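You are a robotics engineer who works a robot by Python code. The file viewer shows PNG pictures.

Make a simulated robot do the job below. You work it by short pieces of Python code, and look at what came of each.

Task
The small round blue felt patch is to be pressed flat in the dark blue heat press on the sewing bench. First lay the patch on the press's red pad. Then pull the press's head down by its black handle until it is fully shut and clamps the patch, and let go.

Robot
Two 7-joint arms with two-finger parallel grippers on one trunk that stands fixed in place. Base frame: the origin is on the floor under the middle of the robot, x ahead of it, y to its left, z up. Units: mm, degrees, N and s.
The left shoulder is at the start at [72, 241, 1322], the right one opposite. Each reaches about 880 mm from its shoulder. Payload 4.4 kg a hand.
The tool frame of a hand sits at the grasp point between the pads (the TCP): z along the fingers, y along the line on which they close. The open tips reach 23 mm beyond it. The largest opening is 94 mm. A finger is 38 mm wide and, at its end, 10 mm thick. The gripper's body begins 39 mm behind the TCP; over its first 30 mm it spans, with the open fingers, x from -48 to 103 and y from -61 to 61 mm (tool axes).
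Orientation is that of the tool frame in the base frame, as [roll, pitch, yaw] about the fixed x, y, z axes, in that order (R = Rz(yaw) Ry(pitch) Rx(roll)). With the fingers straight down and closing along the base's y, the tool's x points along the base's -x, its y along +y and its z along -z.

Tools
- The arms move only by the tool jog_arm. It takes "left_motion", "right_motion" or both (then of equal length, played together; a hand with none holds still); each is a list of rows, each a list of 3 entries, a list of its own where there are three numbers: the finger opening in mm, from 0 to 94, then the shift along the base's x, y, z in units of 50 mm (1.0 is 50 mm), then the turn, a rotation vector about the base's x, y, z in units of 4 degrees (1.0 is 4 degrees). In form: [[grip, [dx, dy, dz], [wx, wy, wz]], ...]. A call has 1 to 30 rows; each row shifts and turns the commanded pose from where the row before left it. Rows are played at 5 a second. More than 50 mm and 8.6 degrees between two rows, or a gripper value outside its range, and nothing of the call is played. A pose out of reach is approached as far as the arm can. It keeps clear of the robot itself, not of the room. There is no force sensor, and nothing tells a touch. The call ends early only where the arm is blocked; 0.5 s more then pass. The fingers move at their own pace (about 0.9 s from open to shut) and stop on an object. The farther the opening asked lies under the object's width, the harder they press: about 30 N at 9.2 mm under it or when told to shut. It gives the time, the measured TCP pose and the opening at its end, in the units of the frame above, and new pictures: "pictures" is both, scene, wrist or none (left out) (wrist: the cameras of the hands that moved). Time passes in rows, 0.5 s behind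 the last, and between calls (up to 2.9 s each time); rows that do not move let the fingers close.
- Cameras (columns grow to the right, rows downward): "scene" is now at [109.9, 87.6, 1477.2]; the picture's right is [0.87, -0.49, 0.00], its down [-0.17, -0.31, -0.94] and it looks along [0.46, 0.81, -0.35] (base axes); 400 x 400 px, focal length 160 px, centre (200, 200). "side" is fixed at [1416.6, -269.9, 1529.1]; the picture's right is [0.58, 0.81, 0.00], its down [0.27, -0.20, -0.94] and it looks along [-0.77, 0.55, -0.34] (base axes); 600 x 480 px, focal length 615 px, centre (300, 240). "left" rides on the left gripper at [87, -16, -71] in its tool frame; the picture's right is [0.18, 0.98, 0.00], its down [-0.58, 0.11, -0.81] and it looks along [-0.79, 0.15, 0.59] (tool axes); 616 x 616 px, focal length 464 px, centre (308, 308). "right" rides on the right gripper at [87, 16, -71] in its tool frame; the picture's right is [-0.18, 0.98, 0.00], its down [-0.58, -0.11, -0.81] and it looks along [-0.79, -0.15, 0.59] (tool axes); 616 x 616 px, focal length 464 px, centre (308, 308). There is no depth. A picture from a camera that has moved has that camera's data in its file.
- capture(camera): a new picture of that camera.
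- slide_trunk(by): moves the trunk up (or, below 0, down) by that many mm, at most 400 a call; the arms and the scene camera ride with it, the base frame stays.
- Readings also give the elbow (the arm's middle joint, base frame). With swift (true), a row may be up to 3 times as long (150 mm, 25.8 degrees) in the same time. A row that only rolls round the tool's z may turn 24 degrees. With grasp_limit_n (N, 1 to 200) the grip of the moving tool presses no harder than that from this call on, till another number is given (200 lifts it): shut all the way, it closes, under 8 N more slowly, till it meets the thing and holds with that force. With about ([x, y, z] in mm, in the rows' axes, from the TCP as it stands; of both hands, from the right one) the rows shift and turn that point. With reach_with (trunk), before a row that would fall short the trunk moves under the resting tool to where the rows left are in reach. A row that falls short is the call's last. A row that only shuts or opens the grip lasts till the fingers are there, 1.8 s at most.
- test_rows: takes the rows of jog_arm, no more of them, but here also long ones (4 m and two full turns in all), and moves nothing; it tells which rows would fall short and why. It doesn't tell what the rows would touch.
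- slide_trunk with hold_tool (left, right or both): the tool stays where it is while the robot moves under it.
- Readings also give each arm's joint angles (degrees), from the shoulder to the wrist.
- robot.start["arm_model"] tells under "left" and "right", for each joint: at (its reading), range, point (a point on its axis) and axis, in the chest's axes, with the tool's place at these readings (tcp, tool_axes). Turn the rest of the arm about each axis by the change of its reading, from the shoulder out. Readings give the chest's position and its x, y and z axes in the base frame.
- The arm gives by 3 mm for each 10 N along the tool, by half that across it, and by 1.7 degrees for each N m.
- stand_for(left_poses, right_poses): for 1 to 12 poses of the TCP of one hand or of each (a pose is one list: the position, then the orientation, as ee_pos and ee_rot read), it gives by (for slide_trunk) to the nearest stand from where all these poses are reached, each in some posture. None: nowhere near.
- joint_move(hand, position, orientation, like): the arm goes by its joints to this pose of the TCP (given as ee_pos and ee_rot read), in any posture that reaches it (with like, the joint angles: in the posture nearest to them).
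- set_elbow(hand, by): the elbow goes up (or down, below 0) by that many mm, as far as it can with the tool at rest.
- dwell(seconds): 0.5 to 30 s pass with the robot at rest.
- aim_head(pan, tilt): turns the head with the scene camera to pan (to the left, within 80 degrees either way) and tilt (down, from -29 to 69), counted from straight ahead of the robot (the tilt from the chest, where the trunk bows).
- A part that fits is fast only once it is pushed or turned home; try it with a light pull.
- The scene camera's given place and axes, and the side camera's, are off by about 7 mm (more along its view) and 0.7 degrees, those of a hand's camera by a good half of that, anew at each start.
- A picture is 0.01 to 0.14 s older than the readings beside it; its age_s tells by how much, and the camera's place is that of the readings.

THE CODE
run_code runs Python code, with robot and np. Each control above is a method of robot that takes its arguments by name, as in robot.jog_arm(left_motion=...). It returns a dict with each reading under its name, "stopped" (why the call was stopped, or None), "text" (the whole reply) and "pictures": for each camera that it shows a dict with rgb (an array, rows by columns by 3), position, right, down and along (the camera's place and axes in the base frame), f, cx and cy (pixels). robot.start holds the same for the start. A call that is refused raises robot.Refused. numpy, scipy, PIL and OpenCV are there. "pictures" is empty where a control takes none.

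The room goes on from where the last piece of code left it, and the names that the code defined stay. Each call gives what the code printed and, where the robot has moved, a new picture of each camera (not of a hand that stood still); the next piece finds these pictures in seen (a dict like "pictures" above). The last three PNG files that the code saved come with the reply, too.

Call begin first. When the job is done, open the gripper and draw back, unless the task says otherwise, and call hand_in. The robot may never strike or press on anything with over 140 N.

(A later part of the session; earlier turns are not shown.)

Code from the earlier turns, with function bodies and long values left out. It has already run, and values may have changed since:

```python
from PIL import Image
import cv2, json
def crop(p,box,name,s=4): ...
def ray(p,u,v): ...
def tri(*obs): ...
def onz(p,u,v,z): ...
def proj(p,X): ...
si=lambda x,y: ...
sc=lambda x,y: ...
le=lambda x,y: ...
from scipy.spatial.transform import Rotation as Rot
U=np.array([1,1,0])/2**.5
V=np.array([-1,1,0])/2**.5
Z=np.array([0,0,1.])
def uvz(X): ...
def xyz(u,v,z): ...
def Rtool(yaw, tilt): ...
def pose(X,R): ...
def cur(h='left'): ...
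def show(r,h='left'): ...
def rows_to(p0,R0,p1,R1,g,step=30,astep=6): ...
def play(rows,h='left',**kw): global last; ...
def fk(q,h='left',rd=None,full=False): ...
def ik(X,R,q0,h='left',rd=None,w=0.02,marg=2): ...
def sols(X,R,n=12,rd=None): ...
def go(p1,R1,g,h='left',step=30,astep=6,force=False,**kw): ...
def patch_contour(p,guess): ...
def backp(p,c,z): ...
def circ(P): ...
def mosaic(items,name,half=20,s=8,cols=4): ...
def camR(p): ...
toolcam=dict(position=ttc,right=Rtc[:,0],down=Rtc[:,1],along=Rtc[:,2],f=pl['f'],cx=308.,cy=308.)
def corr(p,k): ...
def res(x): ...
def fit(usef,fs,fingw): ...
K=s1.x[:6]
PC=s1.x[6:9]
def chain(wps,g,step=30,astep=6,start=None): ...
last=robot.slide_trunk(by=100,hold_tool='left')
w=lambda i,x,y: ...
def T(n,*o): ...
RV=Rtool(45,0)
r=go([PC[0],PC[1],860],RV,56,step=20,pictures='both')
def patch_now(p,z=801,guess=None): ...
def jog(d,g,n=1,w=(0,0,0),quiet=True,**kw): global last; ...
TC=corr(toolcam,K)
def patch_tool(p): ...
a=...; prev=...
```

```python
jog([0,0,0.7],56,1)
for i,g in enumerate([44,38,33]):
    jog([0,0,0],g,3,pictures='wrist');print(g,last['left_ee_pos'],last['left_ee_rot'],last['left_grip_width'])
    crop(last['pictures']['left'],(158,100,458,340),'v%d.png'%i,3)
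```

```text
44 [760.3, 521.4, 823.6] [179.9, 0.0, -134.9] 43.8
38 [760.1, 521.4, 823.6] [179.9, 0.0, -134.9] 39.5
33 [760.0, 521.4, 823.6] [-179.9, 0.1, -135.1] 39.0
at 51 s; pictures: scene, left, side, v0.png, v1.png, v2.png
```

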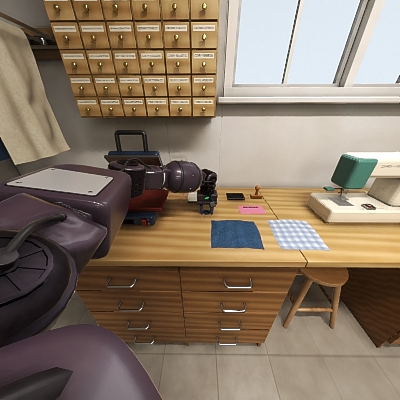

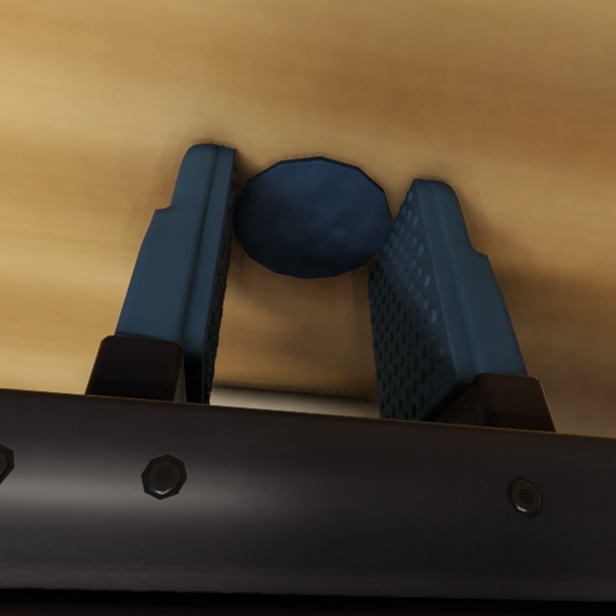

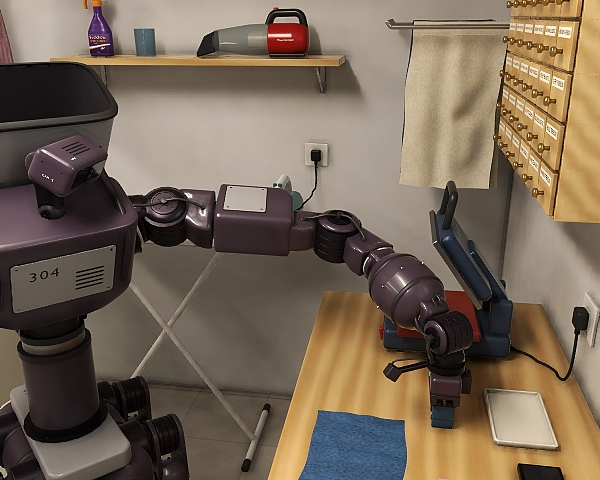

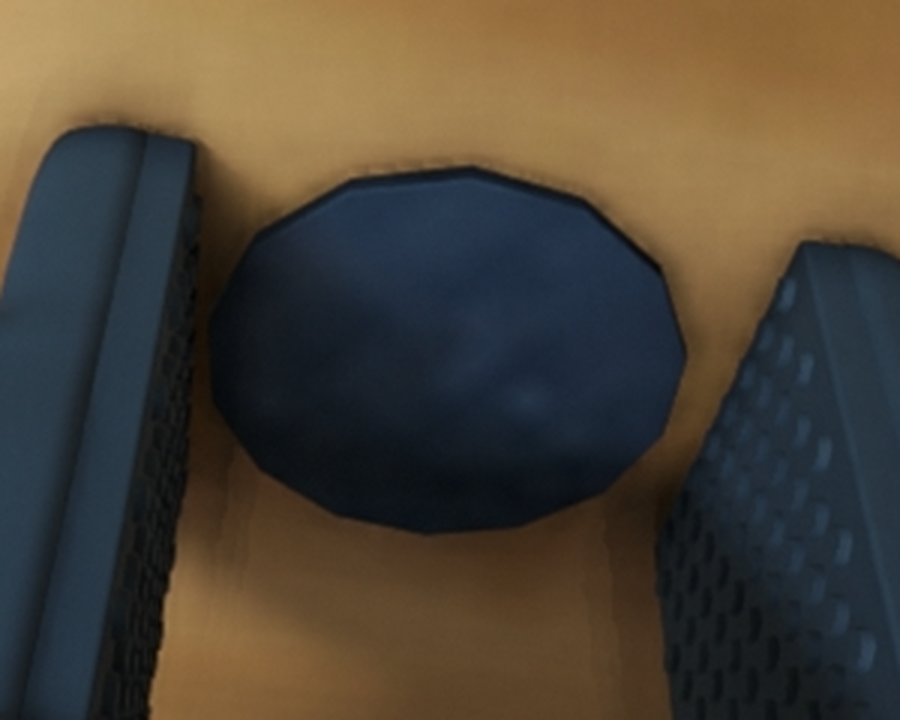

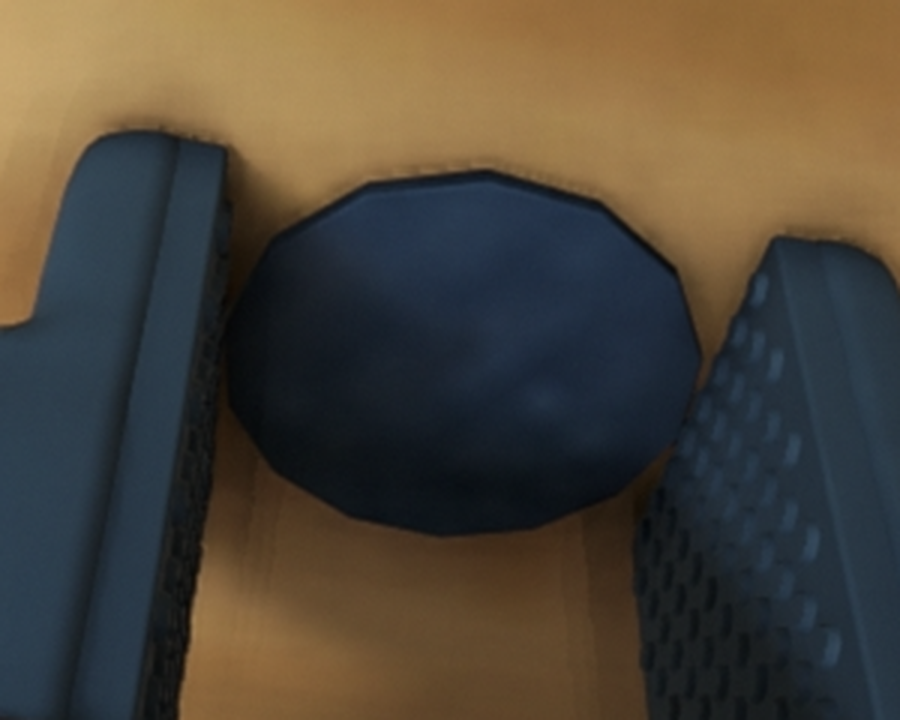

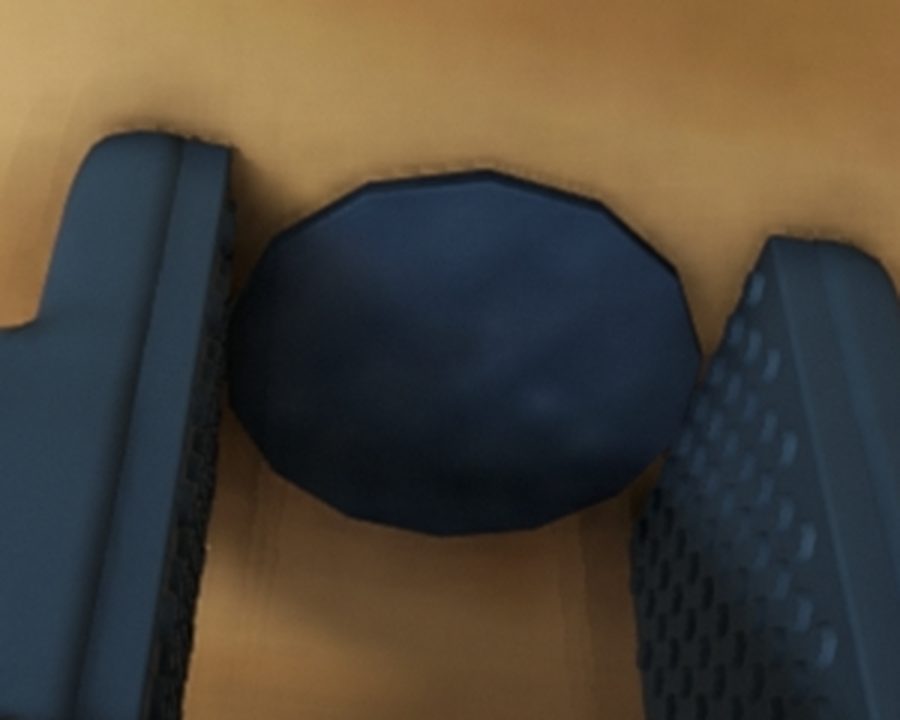

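```python
jog([0,0,8],33,5,pictures='wrist');print(last['left_ee_pos'],last['left_grip_width']);crop(last['pictures']['left'],(158,100,458,340),'v0.png',3)
if last['left_grip_width']>37:
    jog([0,0,25],33,5,pictures='wrist');print(last['left_ee_pos'],last['left_grip_width']);crop(last['pictures']['left'],(158,100,458,340),'v1.png',3)
```

```text
[758.0, 521.2, 828.8] 39.0
[758.6, 522.0, 855.0] 39.0
at 54 s; pictures: scene, left, side, v0.png, v1.png
```

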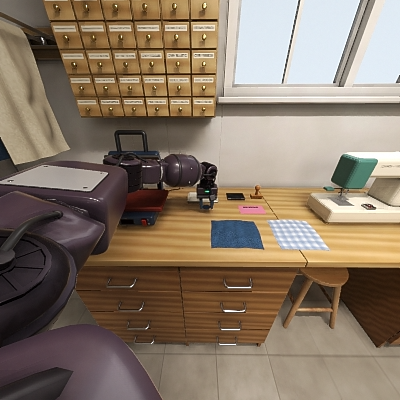

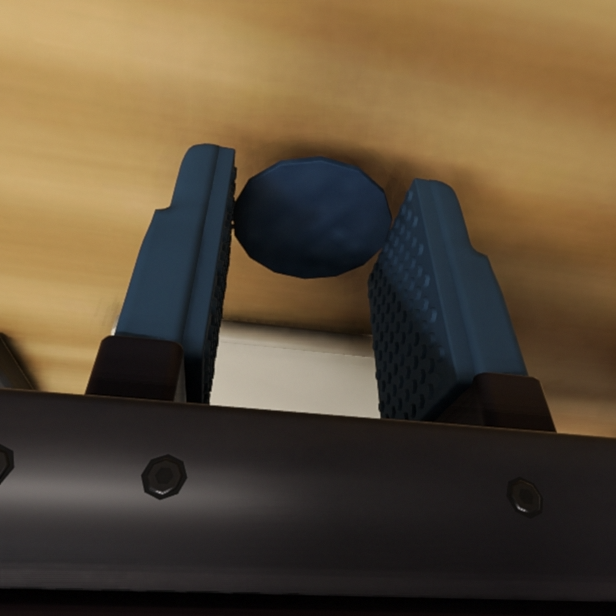

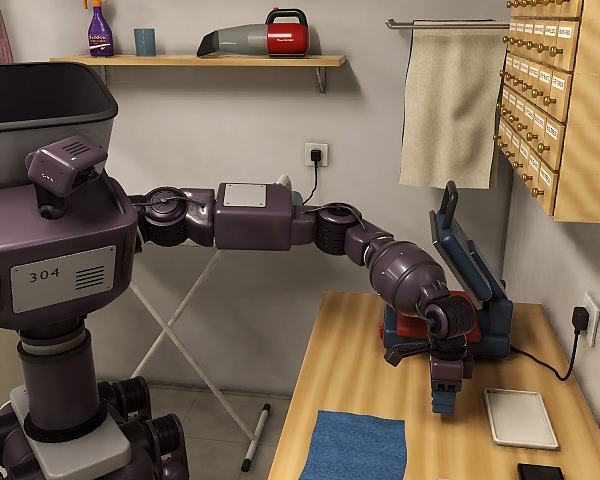

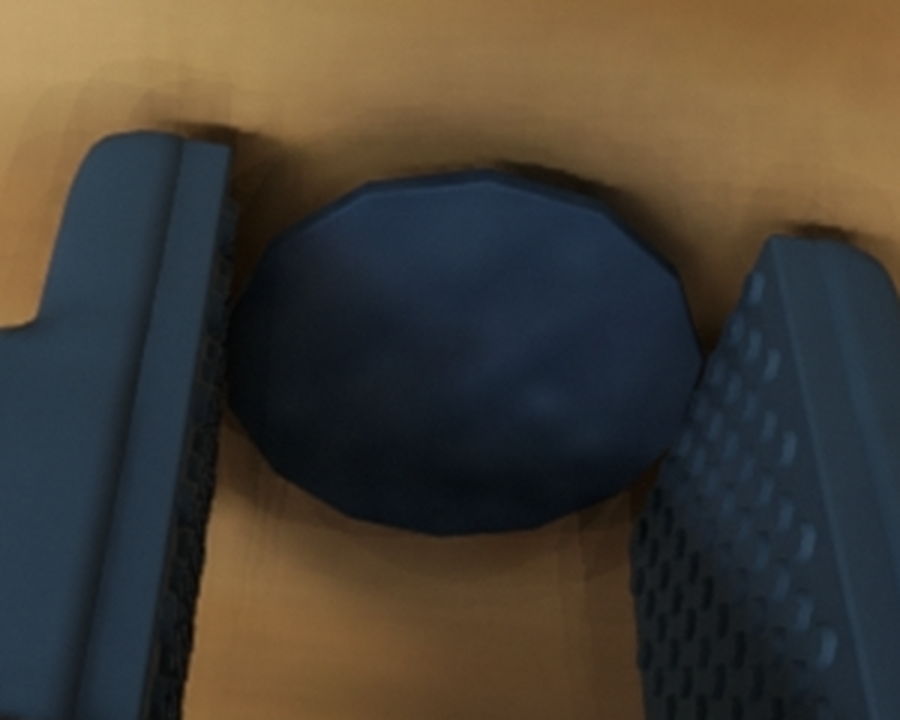

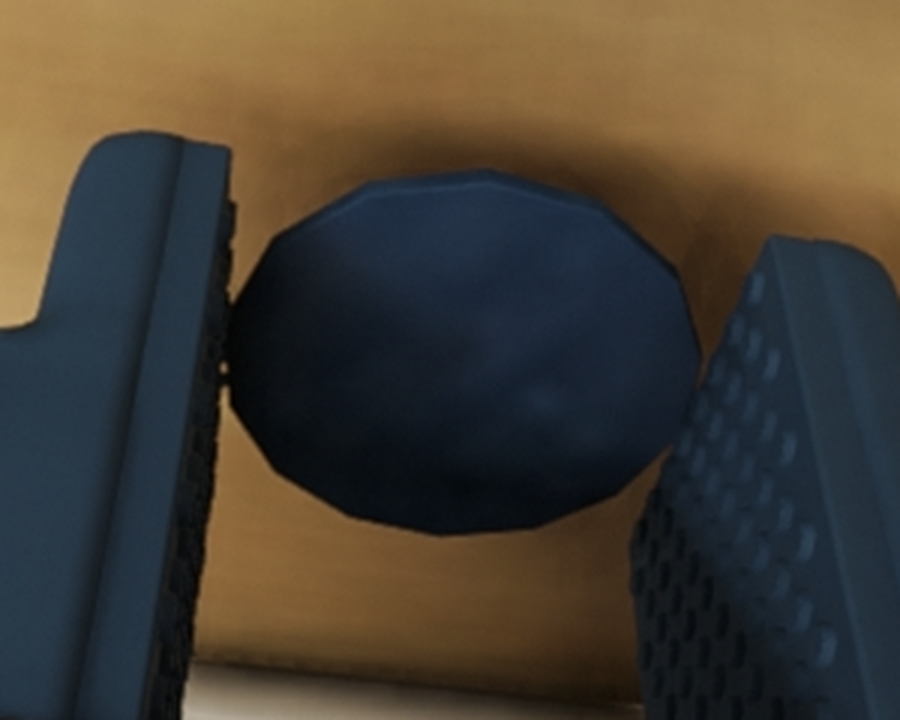

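```python
def gochain(wps,g,step=20,astep=4,**kw):
    rows=chain(wps,g,step,astep)
    big=chain(wps,g,45,8)
    t=robot.test_rows(left_motion=big[:30])['text']
    if 'every row is in reach' not in t: print('NOT PLAYED',t);return None
    return play(rows,**kw)
r=gochain([(xyz(850,-170,900),Rtool(45,5)),(xyz(770,-120,960),Rtool(45,15))],33,pictures='wrist')
if r and r['left_grip_width']>37:
    r=gochain([(xyz(780,140,975),Rtool(45,27))],33,pictures='both')
```

```text
t 57.2 stopped None pos [630.6 459.4 958.9] uvz [ 770.7 -121.1  958.9] rot [179.9, 15.3, -135.0] grip 39.0 
  joints [80.9, 101.4, -61.2, 112.8, -97.8, 75.0, -97.6] elbow [301.7, 591.0, 1187.2] chest [145.6, -0.7, 1116.6] [-124.0, 265.0]
t 60.5 stopped None pos [452.5 651.3 976.2] uvz [780.5 140.6 976.2] rot [179.7, 26.8, -134.8] grip 39.0 
  joints [75.0, 137.5, -83.3, 119.7, -96.7, 38.0, -117.9] elbow [116.9, 547.6, 1309.0] chest [146.5, 0.5, 1115.8] [-124.0, 265.0]
at 60 s; pictures: scene, left, side
```

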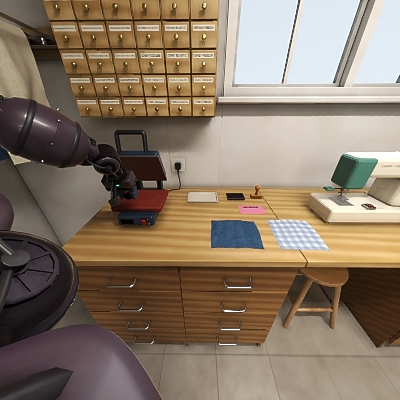

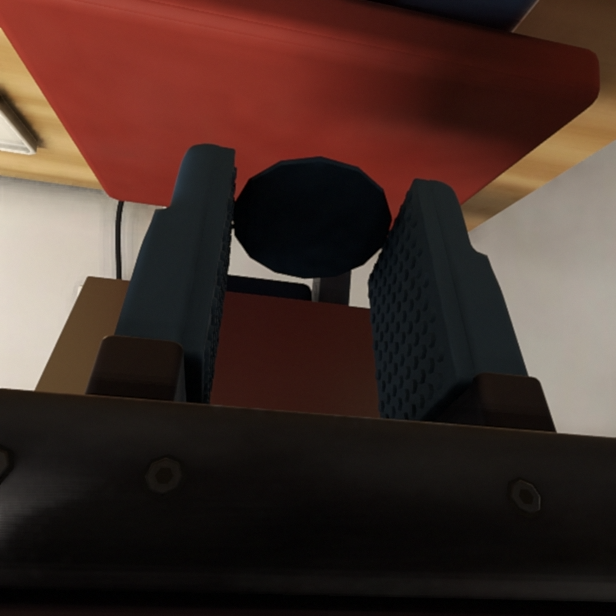

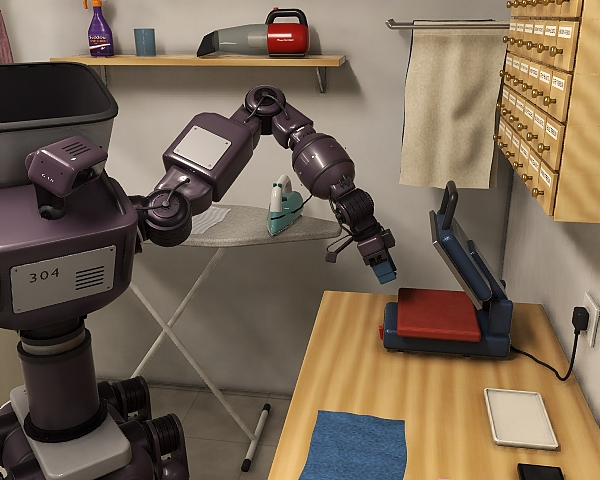

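```python
RP=Rtool(45,27)
r=gochain([(xyz(850,140,935),RP)],33,step=15,pictures='both')
crop(r['pictures']['side'],(320,140,540,380),'a.png',4)
```

```text
t 62.1 stopped None pos [502.8 698.8 935.4] uvz [849.7 138.6 935.4] rot [-179.6, 27.3, -135.1] grip 39.0 
  joints [73.4, 126.5, -84.7, 106.0, -95.0, 34.4, -122.2] elbow [169.9, 580.7, 1273.2] chest [146.5, 0.5, 1115.8] [-124.0, 265.0]
Traceback (most recent call last):
  File "code26", line 4, in <module>
    crop(r['pictures']['side'],(320,140,540,380),'a.png',4)
         ~~~~~~~~~~~~~^^^^^^^^
KeyError: 'side'
at 62 s; pictures: scene, left, side
```

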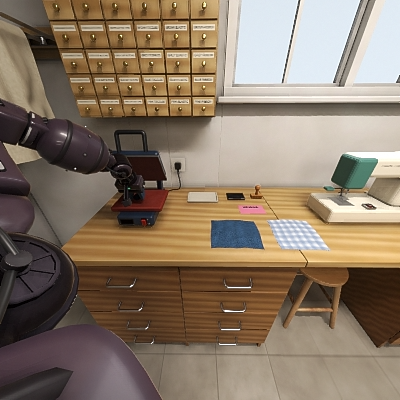

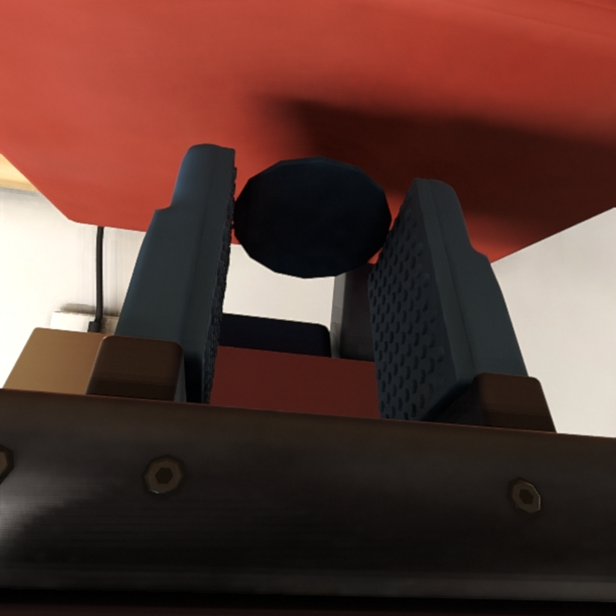

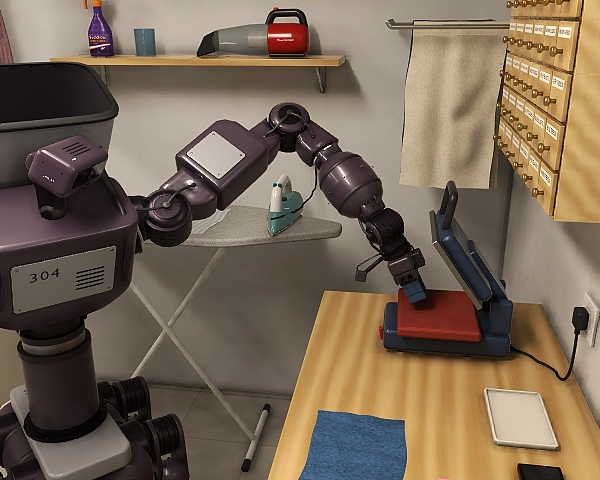

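```python
def onu(p,u,v,uu):
    o,d=ray(p,u,v);return uvz(o+d*(uu-o@U)/(d@U))
q=corr(last['pictures']['left'],K)
print([onu(q,a,b,990) for a,b in [(78,222),(140,230),(240,244),(488,264)]])
r=gochain([(xyz(885,140,923),RP)],33,step=10,pictures='both')
sd=robot.capture(camera='side')['pictures']['side'];crop(sd,(320,140,540,380),'a.png',4)
```

```text
[array([990. ,  36.8, 885.2]), array([990.,  67., 885.]), array([990. , 118.1, 885.2]), array([990. , 259.7, 877. ])]
t 63.2 stopped None pos [527.2 726.7 920.7] uvz [886.6 141.1 920.7] rot [179.9, 26.7, -135.3] grip 39.0 
  joints [73.2, 121.3, -84.5, 97.6, -90.5, 35.0, -128.3] elbow [194.9, 586.1, 1252.2] chest [146.6, 0.6, 1115.8] [-124.0, 265.0]
at 63 s; pictures: scene, left, side, a.png
```

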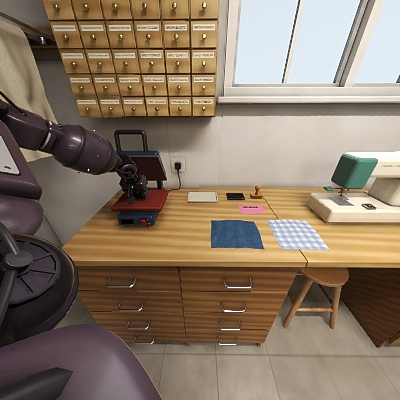

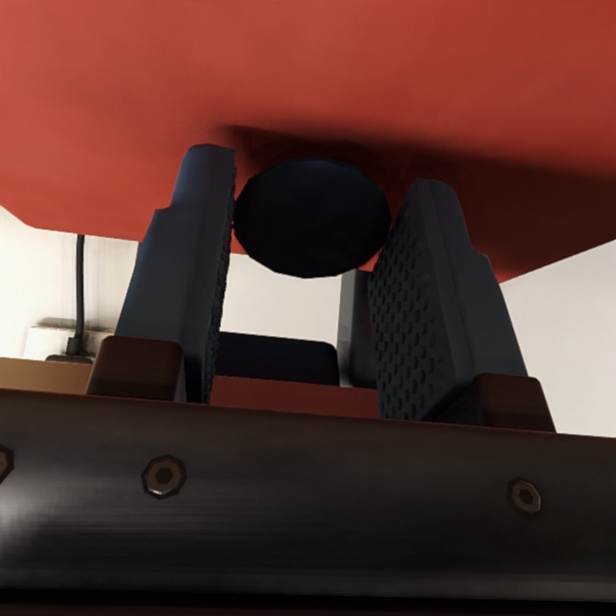

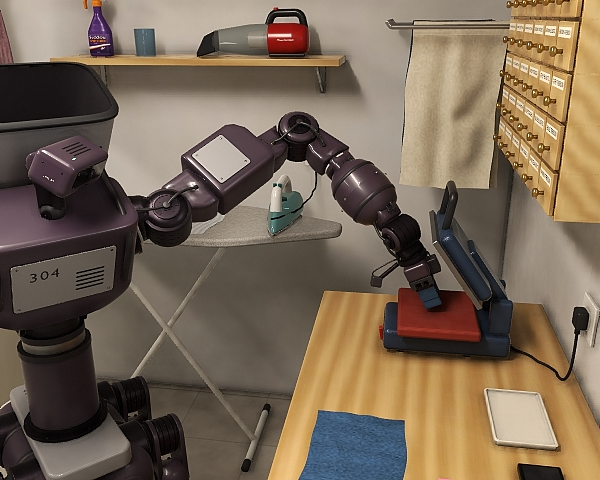

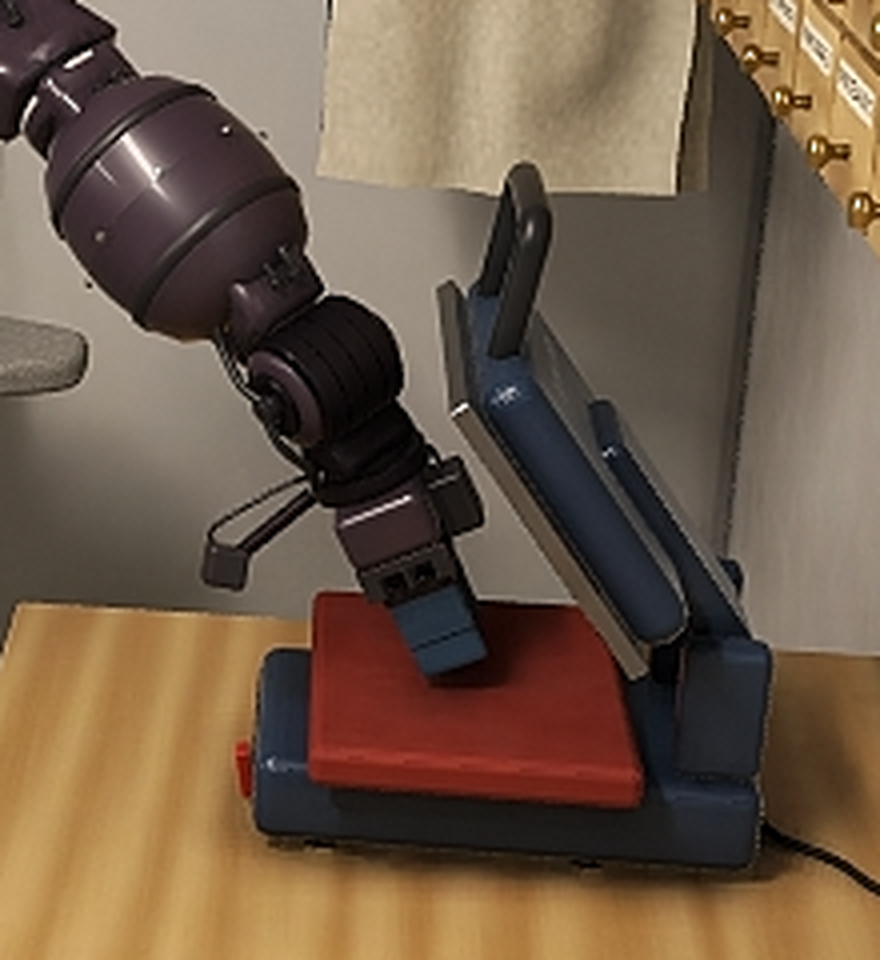

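```python
wv=(Rtool(45,23)*RP.inv()).as_rotvec(degrees=True)
jog([0,0,-2],33,3,w=wv,pictures='wrist');show(last)
def edge_row(p,col=90):
    rgb=np.asarray(p['rgb']).astype(float)[:,col-4:col+5].mean(1)
    g=rgb[:,1];i=np.argmax(np.diff(g[120:320]))+120
    d=np.diff(g)[i-2:i+3];return float((d*np.arange(i-2,i+3)).sum()/d.sum()+1)
def rep():
    p=last['pictures']['left'];e=edge_row(p,60);print(uvz(last['left_ee_pos']),last['left_ee_rot'],last['left_grip_width'],round(e,2),onu(corr(p,K),60,e,990))
rep()
for i in range(3):
    if last['left_ee_pos'][2]<915.3: break
    jog([0,0,-1.5],33,1,pictures='wrist');rep()
```

```text
t 64.3 stopped None pos [527.9 724.6 919.9] uvz [885.7 139.1 919.9] rot [179.9, 22.9, -135.3] grip 39.0 
  joints [73.9, 120.4, -84.2, 95.5, -84.2, 38.7, -134.2] elbow [198.8, 591.1, 1244.4] chest [146.4, 0.5, 1115.8] [-124.0, 265.0]
[885.7 139.1 919.9] [179.9, 22.9, -135.3] 39.0 252.72 [990.   44.7 885.6]
[887.  140.9 918.3] [179.9, 22.9, -135.3] 39.0 254.75 [990.   47.5 886.8]
[885.6 140.7 916.6] [179.9, 22.9, -135.3] 39.0 257.66 [990.   47.  884.7]
[886.7 138.9 915.4] [179.9, 22.9, -135.3] 39.0 263.07 [990.   46.6 884.7]
at 66 s; pictures: scene, left, side
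```

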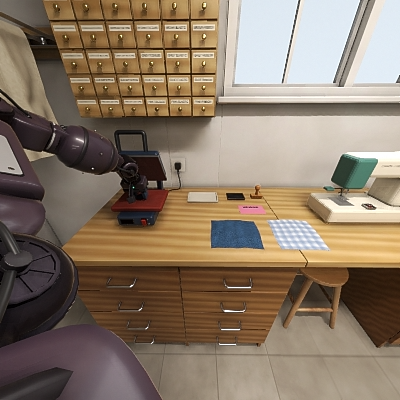

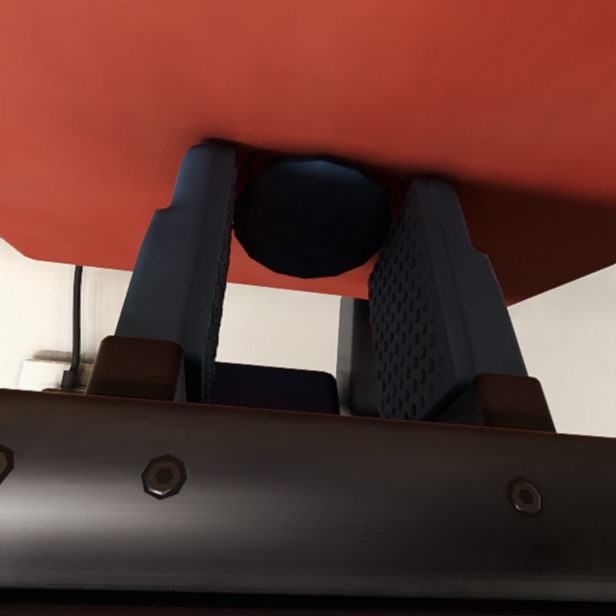

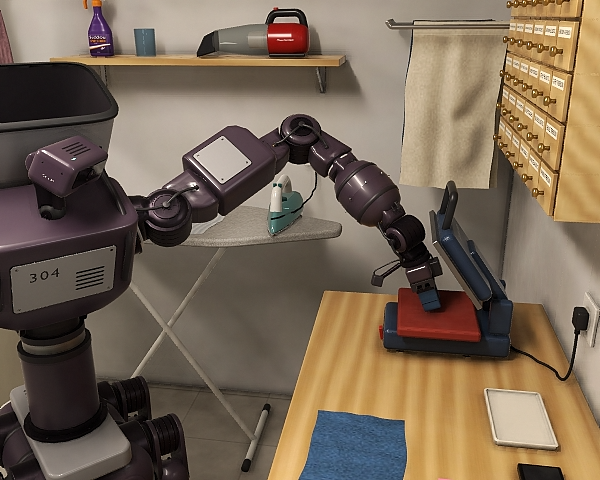

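```python
jog([0,0,-1.0],33,1,pictures='wrist');rep()
play([[g,[0,0,0],[0,0,0]] for g in (37,37,41,41,45,45,50,54)],pictures='wrist')
crop(last['pictures']['left'],(108,60,508,340),'v0.png',2)
jog(-12*U+20*Z,54,4,pictures='wrist')
r=gochain([(xyz(790,140,985),Rtool(45,15))],54,step=15,pictures='both')
sd=robot.capture(camera='side')['pictures']['side'];crop(sd,(320,140,540,380),'a.png',4)
```

```text
[885.5 140.5 914. ] [179.9, 22.9, -135.3] 39.0 264.97 [990.   47.2 884.8]
t 69.0 stopped None pos [526.8 725.5 914. ] uvz [885.5 140.5 914. ] rot [179.9, 22.9, -135.3] grip 53.6 
  joints [73.5, 119.9, -84.5, 95.4, -84.6, 38.0, -133.7] elbow [201.1, 589.6, 1247.7] chest [146.4, 0.5, 1115.8] [-124.0, 265.0]
t 72.4 stopped None pos [461.1 657.5 983.3] uvz [791.  138.9 983.3] rot [179.8, 15.3, -134.9] grip 53.6 
  joints [77.7, 134.6, -81.1, 111.7, -77.5, 49.9, -135.0] elbow [126.9, 561.0, 1296.0] chest [148.1, 1.3, 1114.5] [-124.0, 265.0]
at 72 s; pictures: scene, left, side, v0.png, a.png
```

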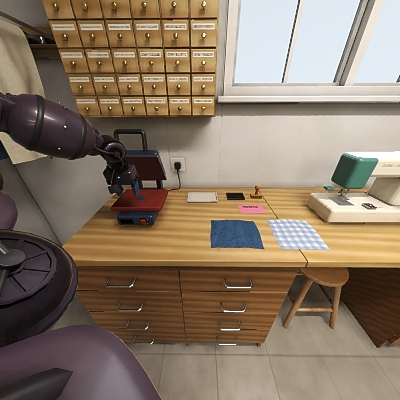

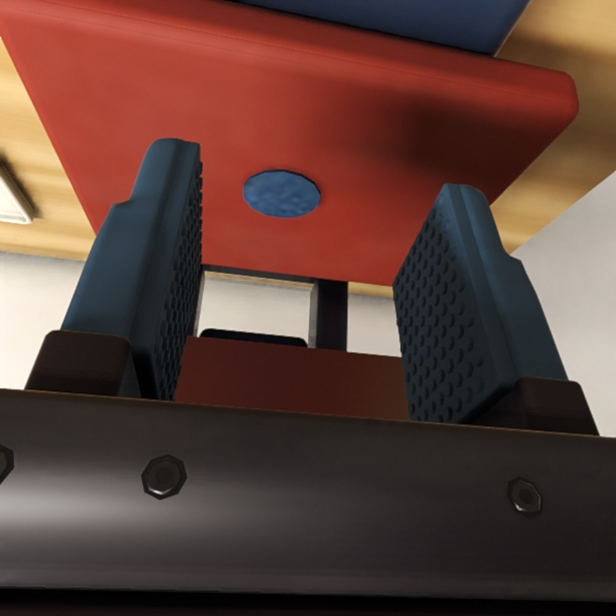

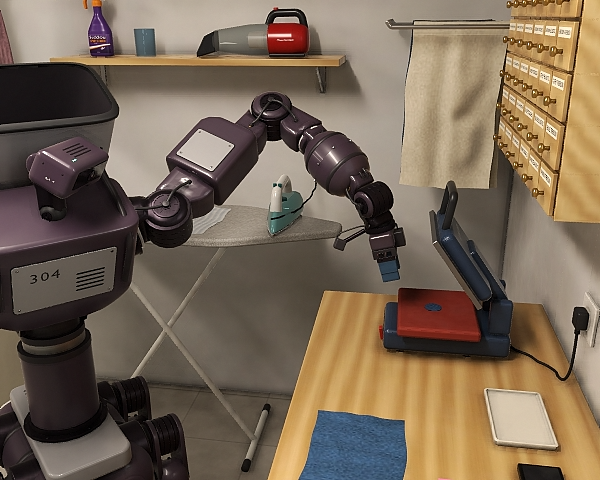

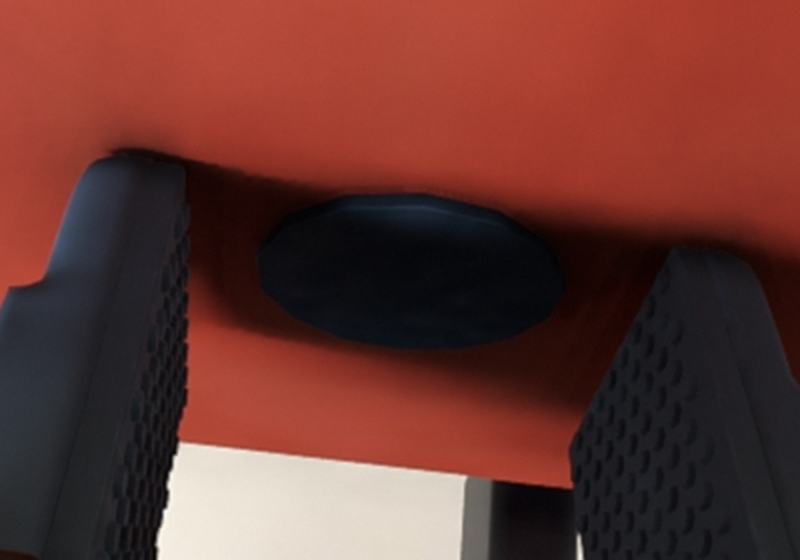

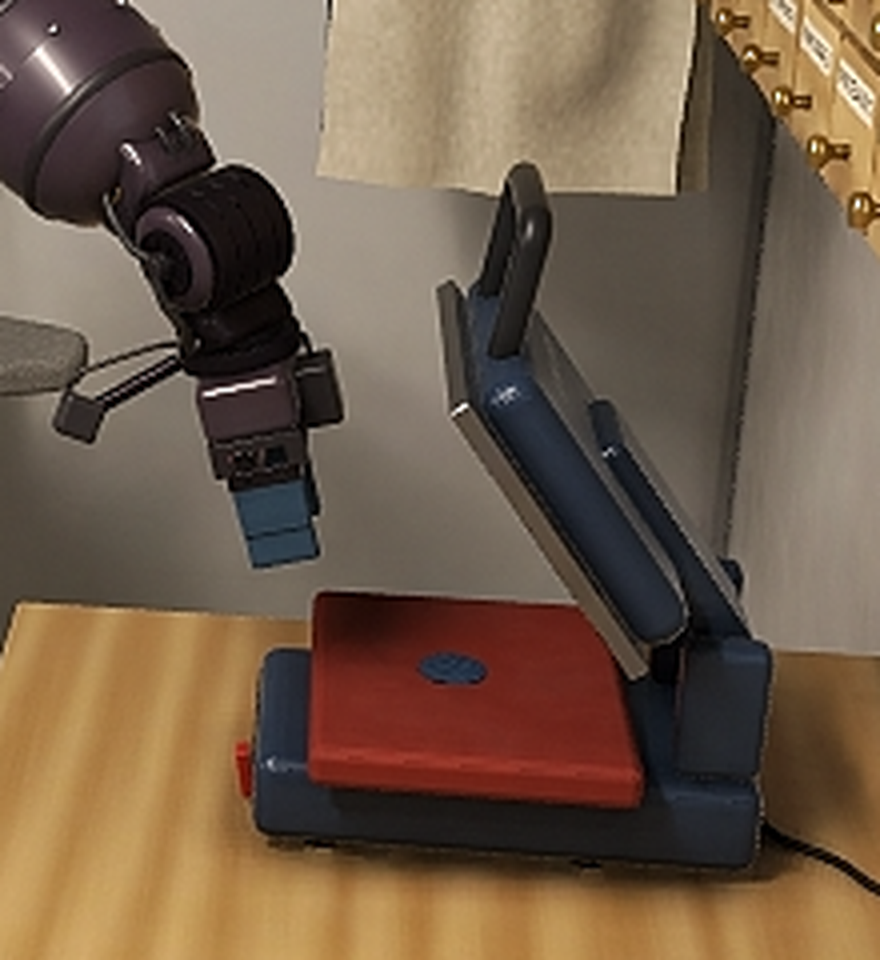

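```python
q=corr(last['pictures']['left'],K);print('patch on pad',uvz(onz(q,282,193,886)))
r=gochain([(xyz(760,100,1060),Rtool(45,15))],60,step=25)
last=robot.slide_trunk(by=150,hold_tool='left');show(last)
def RH(al): return Rot.from_rotvec(-V*(90-al),degrees=True)*Rtool(135,0)
print(RH(60).as_matrix().round(2))
HU,HZ=1040.,922.5;HV=141.
RAD=np.hypot(918-HU,1172.3-HZ);TH0=np.degrees(np.arctan2(1172.3-HZ,HU-918));print(RAD,TH0)
def HP(th,rad=None): 
    rad=rad or RAD
    return xyz(HU-rad*np.cos(np.radians(th)),HV,HZ+rad*np.sin(np.radians(th)))
def plan(a0,a1):
    pre=HP(TH0)-70*RH(a0).apply([0,0,1])
    w=[(xyz(760,110,1240),Rtool(75,15)),(pre,RH(a0)),(HP(TH0),RH(a0))]
    for f in np.linspace(0,1,6)[1:]: w.append((HP(TH0-58*f),RH(a0+(a1-a0)*f)))
    return w
for a0,a1 in [(75,20),(80,25),(70,35),(65,40)]:
    rows=chain(plan(a0,a1),60,100,20);print(a0,a1,len(rows),robot.test_rows(left_motion=rows)['text'])
```

```text
patch on pad [896.3 139.7 886. ]
t 73.7 stopped None pos [ 467.2  609.4 1059.2] uvz [ 761.3  100.6 1059.2] rot [-179.9, 14.8, -134.7] grip 59.8 
  joints [80.3, 138.7, -69.9, 116.6, -73.9, 62.1, -130.9] elbow [104.5, 547.3, 1307.1] chest [146.8, -0.7, 1117.0] [-124.0, 265.0]
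t 76.6 stopped None pos [ 466.9  608.9 1060.7] uvz [ 760.7  100.4 1060.7] rot [-179.9, 14.7, -134.8] grip 59.8 
  joints [62.2, 106.1, -83.0, 104.3, -93.0, 55.1, -117.4] elbow [125.6, 603.6, 1371.8] chest [46.0, 0.1, 1267.3] [-274.0, 115.0]
[[ 0.71 -0.61  0.35]
 [-0.71 -0.61  0.35]
 [-0.   -0.5  -0.87]]
278.0000719424367 63.96954643801721
75 20 12 left hand would fall short: row 11, 12 (row 11: joint 5 at its end (1 is at the shoulder); short by 26.0 mm and 5.0 degrees; another posture of the arm reaches the last pose; with reach_with the robot looks for a place from which the rows are in reach)
80 25 12 left hand would fall short: row 11, 12 (row 11: joint 5 at its end (1 is at the shoulder); short by 7.0 mm and 1.0 degrees; another posture of the arm reaches the last pose; with reach_with the robot looks for a place from which the rows are in reach)
70 35 12 left hand would fall short: row 12 (row 12: joint 5 at its end (1 is at the shoulder); short by 21.0 mm and 3.0 degrees; another posture of the arm reaches the last pose; with reach_with the robot looks for a place from which the rows are in reach)
65 40 12 every row is in reach
at 77 s; pictures: scene, right, left, side
```

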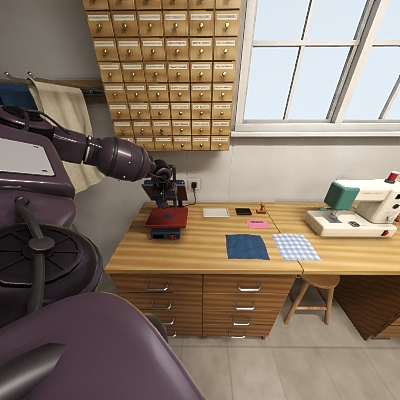

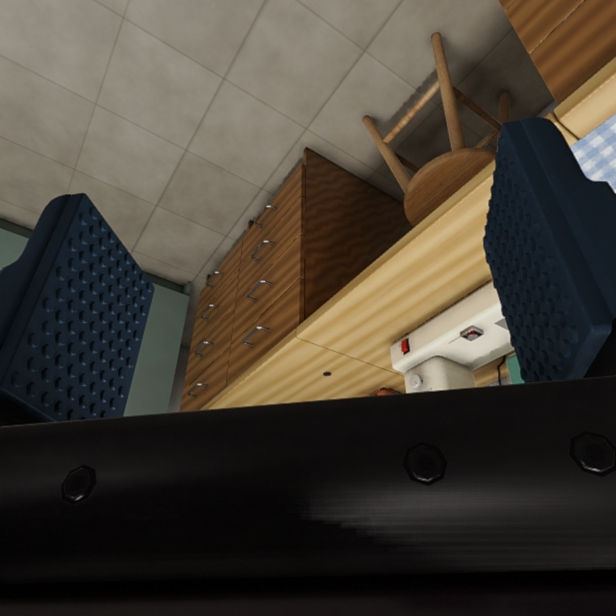

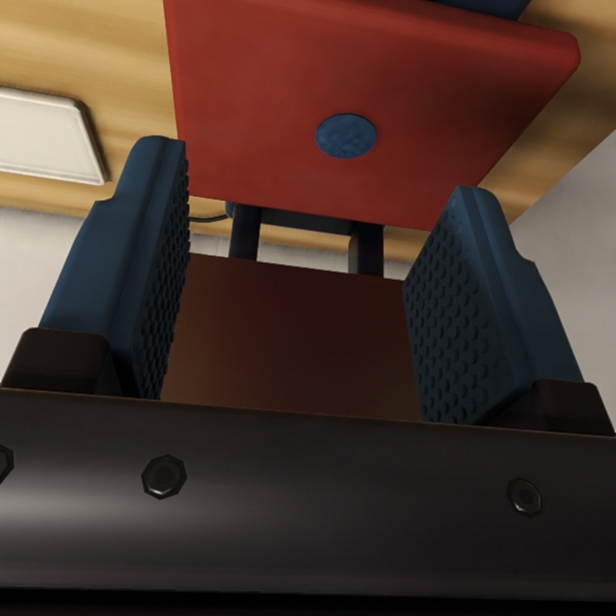

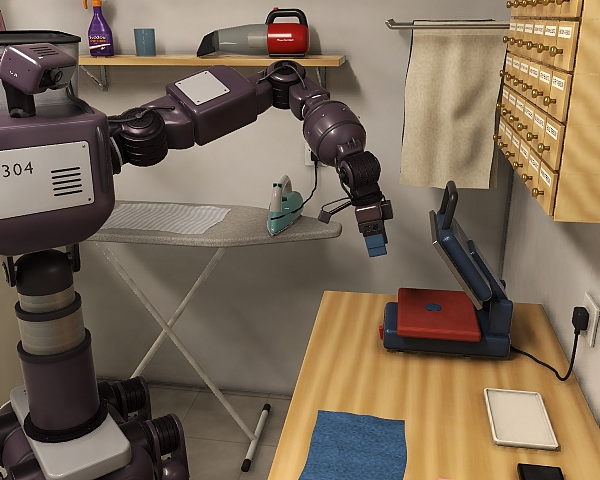

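```python
for a0,a1 in [(85,45),(80,45),(90,45),(85,38)]:
    wp=plan(a0,a1);rows=chain(wp,60,100,20);print(a0,a1,len(rows),robot.test_rows(left_motion=rows)['text'])
    q=np.array(last['left_joint angles'])
    for X,R in wp:
        q,e=ik(X,R,q,w=0.05);print('   ',q.round(0),round(e,1),'elbow',uvz(fk(q,full=True)[2][3]).round(0))
```

```text
85 45 12 every row is in reach
    [ 75. 111. -71. 101. -87.  86. -96.] 0.0 elbow [ 494.  349. 1399.]
    [ 77.  91. -71.  51. -82.  92. -67.] 0.1 elbow [ 571.  250. 1358.]
    [ 70.  89. -72.  52. -79.  84. -66.] 0.0 elbow [ 575.  251. 1335.]
    [ 64. 101. -75.  77. -81.  68. -53.] 0.0 elbow [ 537.  312. 1359.]
    [ 60. 107. -78.  93. -90.  54. -39.] 0.0 elbow [ 512.  339. 1374.]
    [  55.  109.  -81.  104. -110.   43.  -19.] 0.1 elbow [ 504.  349. 1376.]
    [  48.  107.  -83.  109. -137.   40.    7.] 0.1 elbow [ 511.  346. 1361.]
    [  39.  101.  -82.  110. -162.   44.   29.] 0.1 elbow [ 527.  338. 1324.]
80 45 12 every row is in reach
    [ 75. 111. -71. 101. -87.  86. -96.] 0.0 elbow [ 494.  349. 1399.]
    [ 76.  95. -71.  59. -82.  86. -62.] 0.0 elbow [ 559.  273. 1364.]
    [ 69.  92. -73.  58. -80.  78. -63.] 0.0 elbow [ 567.  267. 1342.]
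    [ 64. 102. -75.  80. -83.  64. -50.] 0.0 elbow [ 532.  318. 1363.]
    [ 60. 108. -78.  95. -94.  52. -35.] 0.0 elbow [ 509.  342. 1376.]
    [  55.  109.  -82.  105. -113.   43.  -16.] 0.1 elbow [ 503.  350. 1377.]
    [  49.  107.  -84.  110. -139.   40.    9.] 0.1 elbow [ 511.  346. 1361.]
    [  39.  101.  -82.  110. -162.   44.   29.] 0.1 elbow [ 527.  338. 1324.]
90 45 12 every row is in reach
    [ 75. 111. -71. 101. -87.  86. -96.] 0.0 elbow [ 494.  349. 1399.]
    [ 80.  86. -72.  41. -82.  98. -72.] 0.1 elbow [ 584.  219. 1353.]
    [ 71.  86. -72.  45. -78.  90. -70.] 0.0 elbow [ 583.  232. 1328.]
    [ 64.  99. -74.  74. -78.  72. -55.] 0.1 elbow [ 543.  305. 1354.]
    [ 60. 106. -77.  91. -87.  57. -42.] 0.0 elbow [ 516.  336. 1371.]
    [  54.  109.  -80.  103. -106.   44.  -22.] 0.1 elbow [ 505.  348. 1375.]
    [  48.  107.  -83.  109. -135.   40.    5.] 0.1 elbow [ 511.  346. 1361.]
    [  39.  101.  -82.  110. -162.   44.   29.] 0.1 elbow [ 527.  338. 1324.]
85 38 12 left hand would fall short: row 12 (row 12: joint 5 at its end (1 is at the shoulder); short by 15.0 mm and 3.0 degrees; another posture of the arm reaches the last pose; with reach_with the robot looks for a place from which the rows are in reach)
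    [ 75. 111. -71. 101. -87.  86. -96.] 0.0 elbow [ 494.  349. 1399.]
    [ 77.  91. -71.  51. -82.  92. -67.] 0.1 elbow [ 571.  250. 1358.]
    [ 70.  89. -72.  52. -79.  84. -66.] 0.0 elbow [ 575.  251. 1335.]
    [ 64. 101. -75.  78. -82.  67. -52.] 0.0 elbow [ 535.  314. 1360.]
    [ 59. 108. -78.  95. -94.  52. -36.] 0.0 elbow [ 510.  342. 1376.]
    [  54.  109.  -81.  106. -118.   42.  -12.] 0.1 elbow [ 502.  350. 1377.]
    [  47.  106.  -83.  111. -149.   42.   17.] 0.1 elbow [ 511.  347. 1359.]
    [ -16.   77.   -6.  108. -162.   55.   -4.] 11.7 elbow [ 455.  407. 1182.]
at 77 s; pictures: scene, side
```

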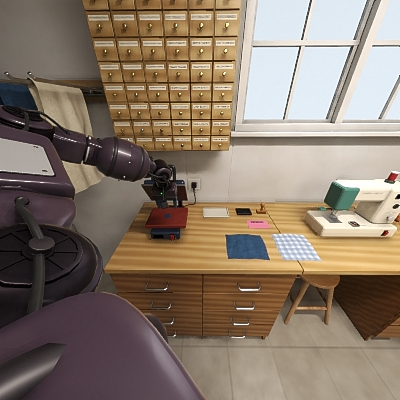

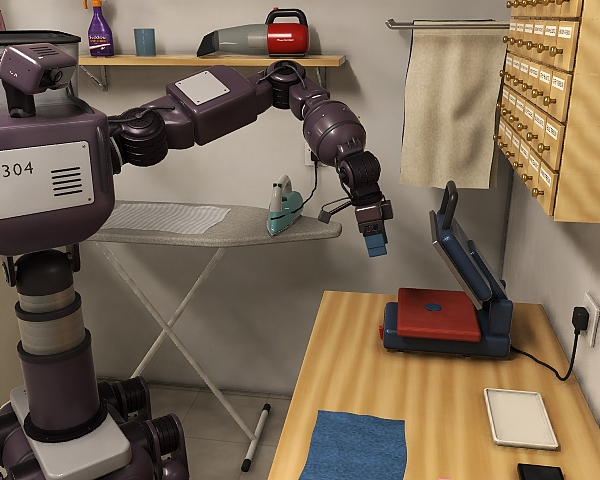

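```python
A0=80
pre=HP(TH0)-70*RH(A0).apply([0,0,1])
r=gochain([(xyz(750,110,1250),Rtool(75,12)),(xyz(800,135,1265),RH(A0)),(pre,RH(A0))],60,step=25,astep=5,pictures='both')
def overlay(p,pts,name,s=1.5):
    im=np.ascontiguousarray(cv2.resize(np.asarray(p['rgb']).astype(np.uint8),None,fx=s,fy=s,interpolation=cv2.INTER_CUBIC))
    for X in pts:
        u,v=proj(p,X)*s;cv2.circle(im,(int(round(u)),int(round(v))),3,(0,255,0),-1)
    Image.fromarray(im).save(name)
overlay(corr(last['pictures']['left'],K),[HP(TH0)+V*d for d in (-55,-19,0,19,55)],'a.png')
```

```text
t 83.0 stopped None pos [ 542.3  742.1 1239.6] uvz [ 908.2  141.3 1239.6] rot [-170.2, 0.1, -45.2] grip 59.8 
  joints [77.0, 94.3, -72.4, 58.2, -82.2, 86.2, -63.0] elbow [205.6, 587.9, 1360.0] chest [45.7, -0.0, 1266.4] [-274.0, 115.0]
at 83 s; pictures: scene, left, side, a.png
```

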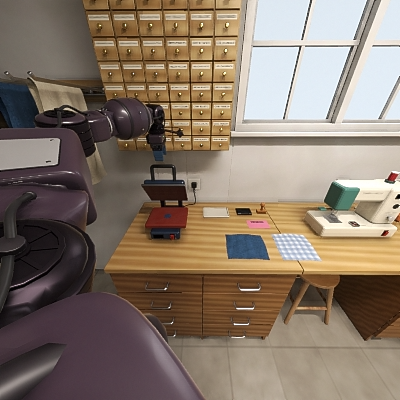

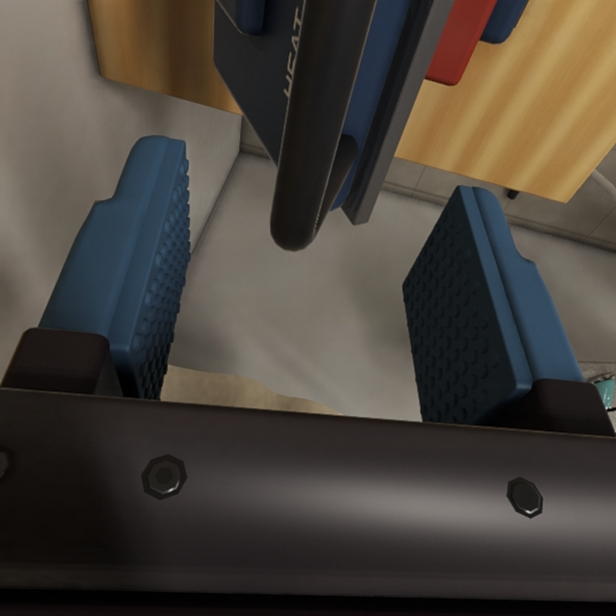

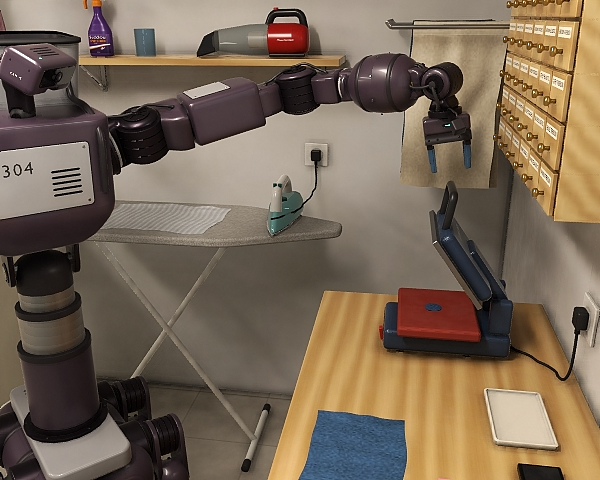

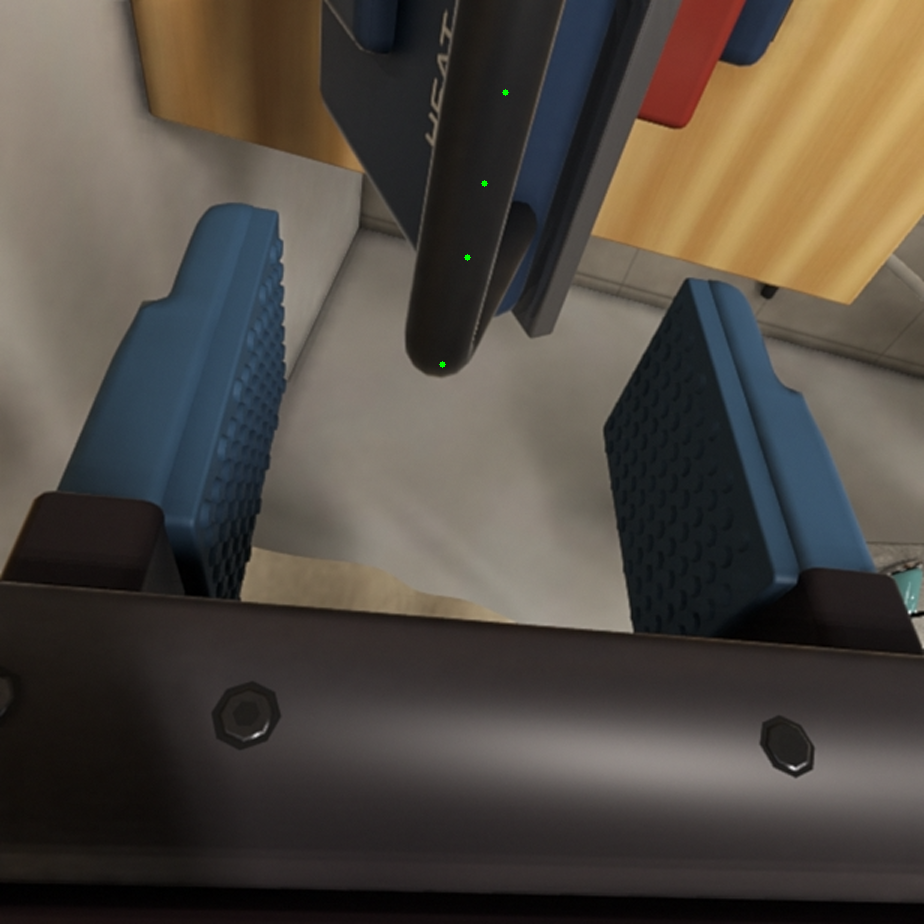

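```python
RAD=np.hypot(920-HU,1172.3-HZ);TH0=np.degrees(np.arctan2(1172.3-HZ,HU-920));print(RAD,TH0)
last=robot.set_elbow(hand='left',by=-110);show(last)
r=gochain([(HP(TH0)-35*RH(A0).apply([0,0,1]),RH(A0)),(HP(TH0),RH(A0))],60,step=10,pictures='both')
overlay(corr(last['pictures']['left'],K),[HP(TH0)+V*d for d in (-55,-19,0,19,55)],'a.png')
for a1 in (45,35,28):
    w_=[(HP(TH0-60*f),RH(A0+(a1-A0)*f)) for f in np.linspace(0,1,13)[1:]]
    print(a1,robot.test_rows(left_motion=chain(w_,0,50,8))['text'])
sd=robot.capture(camera='side')['pictures']['side'];crop(sd,(340,80,540,380),'b.png',3.3)
```

```text
277.1282013797946 64.3411008944506
t 85.5 stopped None pos [ 540.9  742.2 1239.3] uvz [ 907.3  142.3 1239.3] rot [-169.9, -0.1, -45.0] grip 59.8 
  joints [46.3, 77.7, -3.8, 56.9, -120.9, 107.7, -67.3] elbow [239.8, 584.4, 1256.0] chest [43.8, -1.1, 1264.6] [-274.0, 115.0]
t 88.3 stopped None pos [ 551.   748.5 1176.6] uvz [ 918.9  139.7 1176.6] rot [-170.0, 0.0, -45.0] grip 59.8 
  joints [41.5, 76.1, -7.0, 55.9, -118.2, 99.9, -66.6] elbow [230.3, 584.0, 1235.2] chest [46.2, 0.6, 1265.9] [-274.0, 115.0]
45 every row is in reach
35 left hand would fall short: row 12 (row 12: joint 5 at its end (1 is at the shoulder); short by 22.0 mm and 4.0 degrees; another posture of the arm reaches the last pose; with reach_with the robot looks for a place from which the rows are in reach)
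28 left hand would fall short: row 11, 12 (row 11: joint 5 at its end (1 is at the shoulder); short by 23.0 mm and 4.0 degrees; another posture of the arm reaches the last pose; with reach_with the robot looks for a place from which the rows are in reach)
at 88 s; pictures: scene, left, side, a.png, b.png
```

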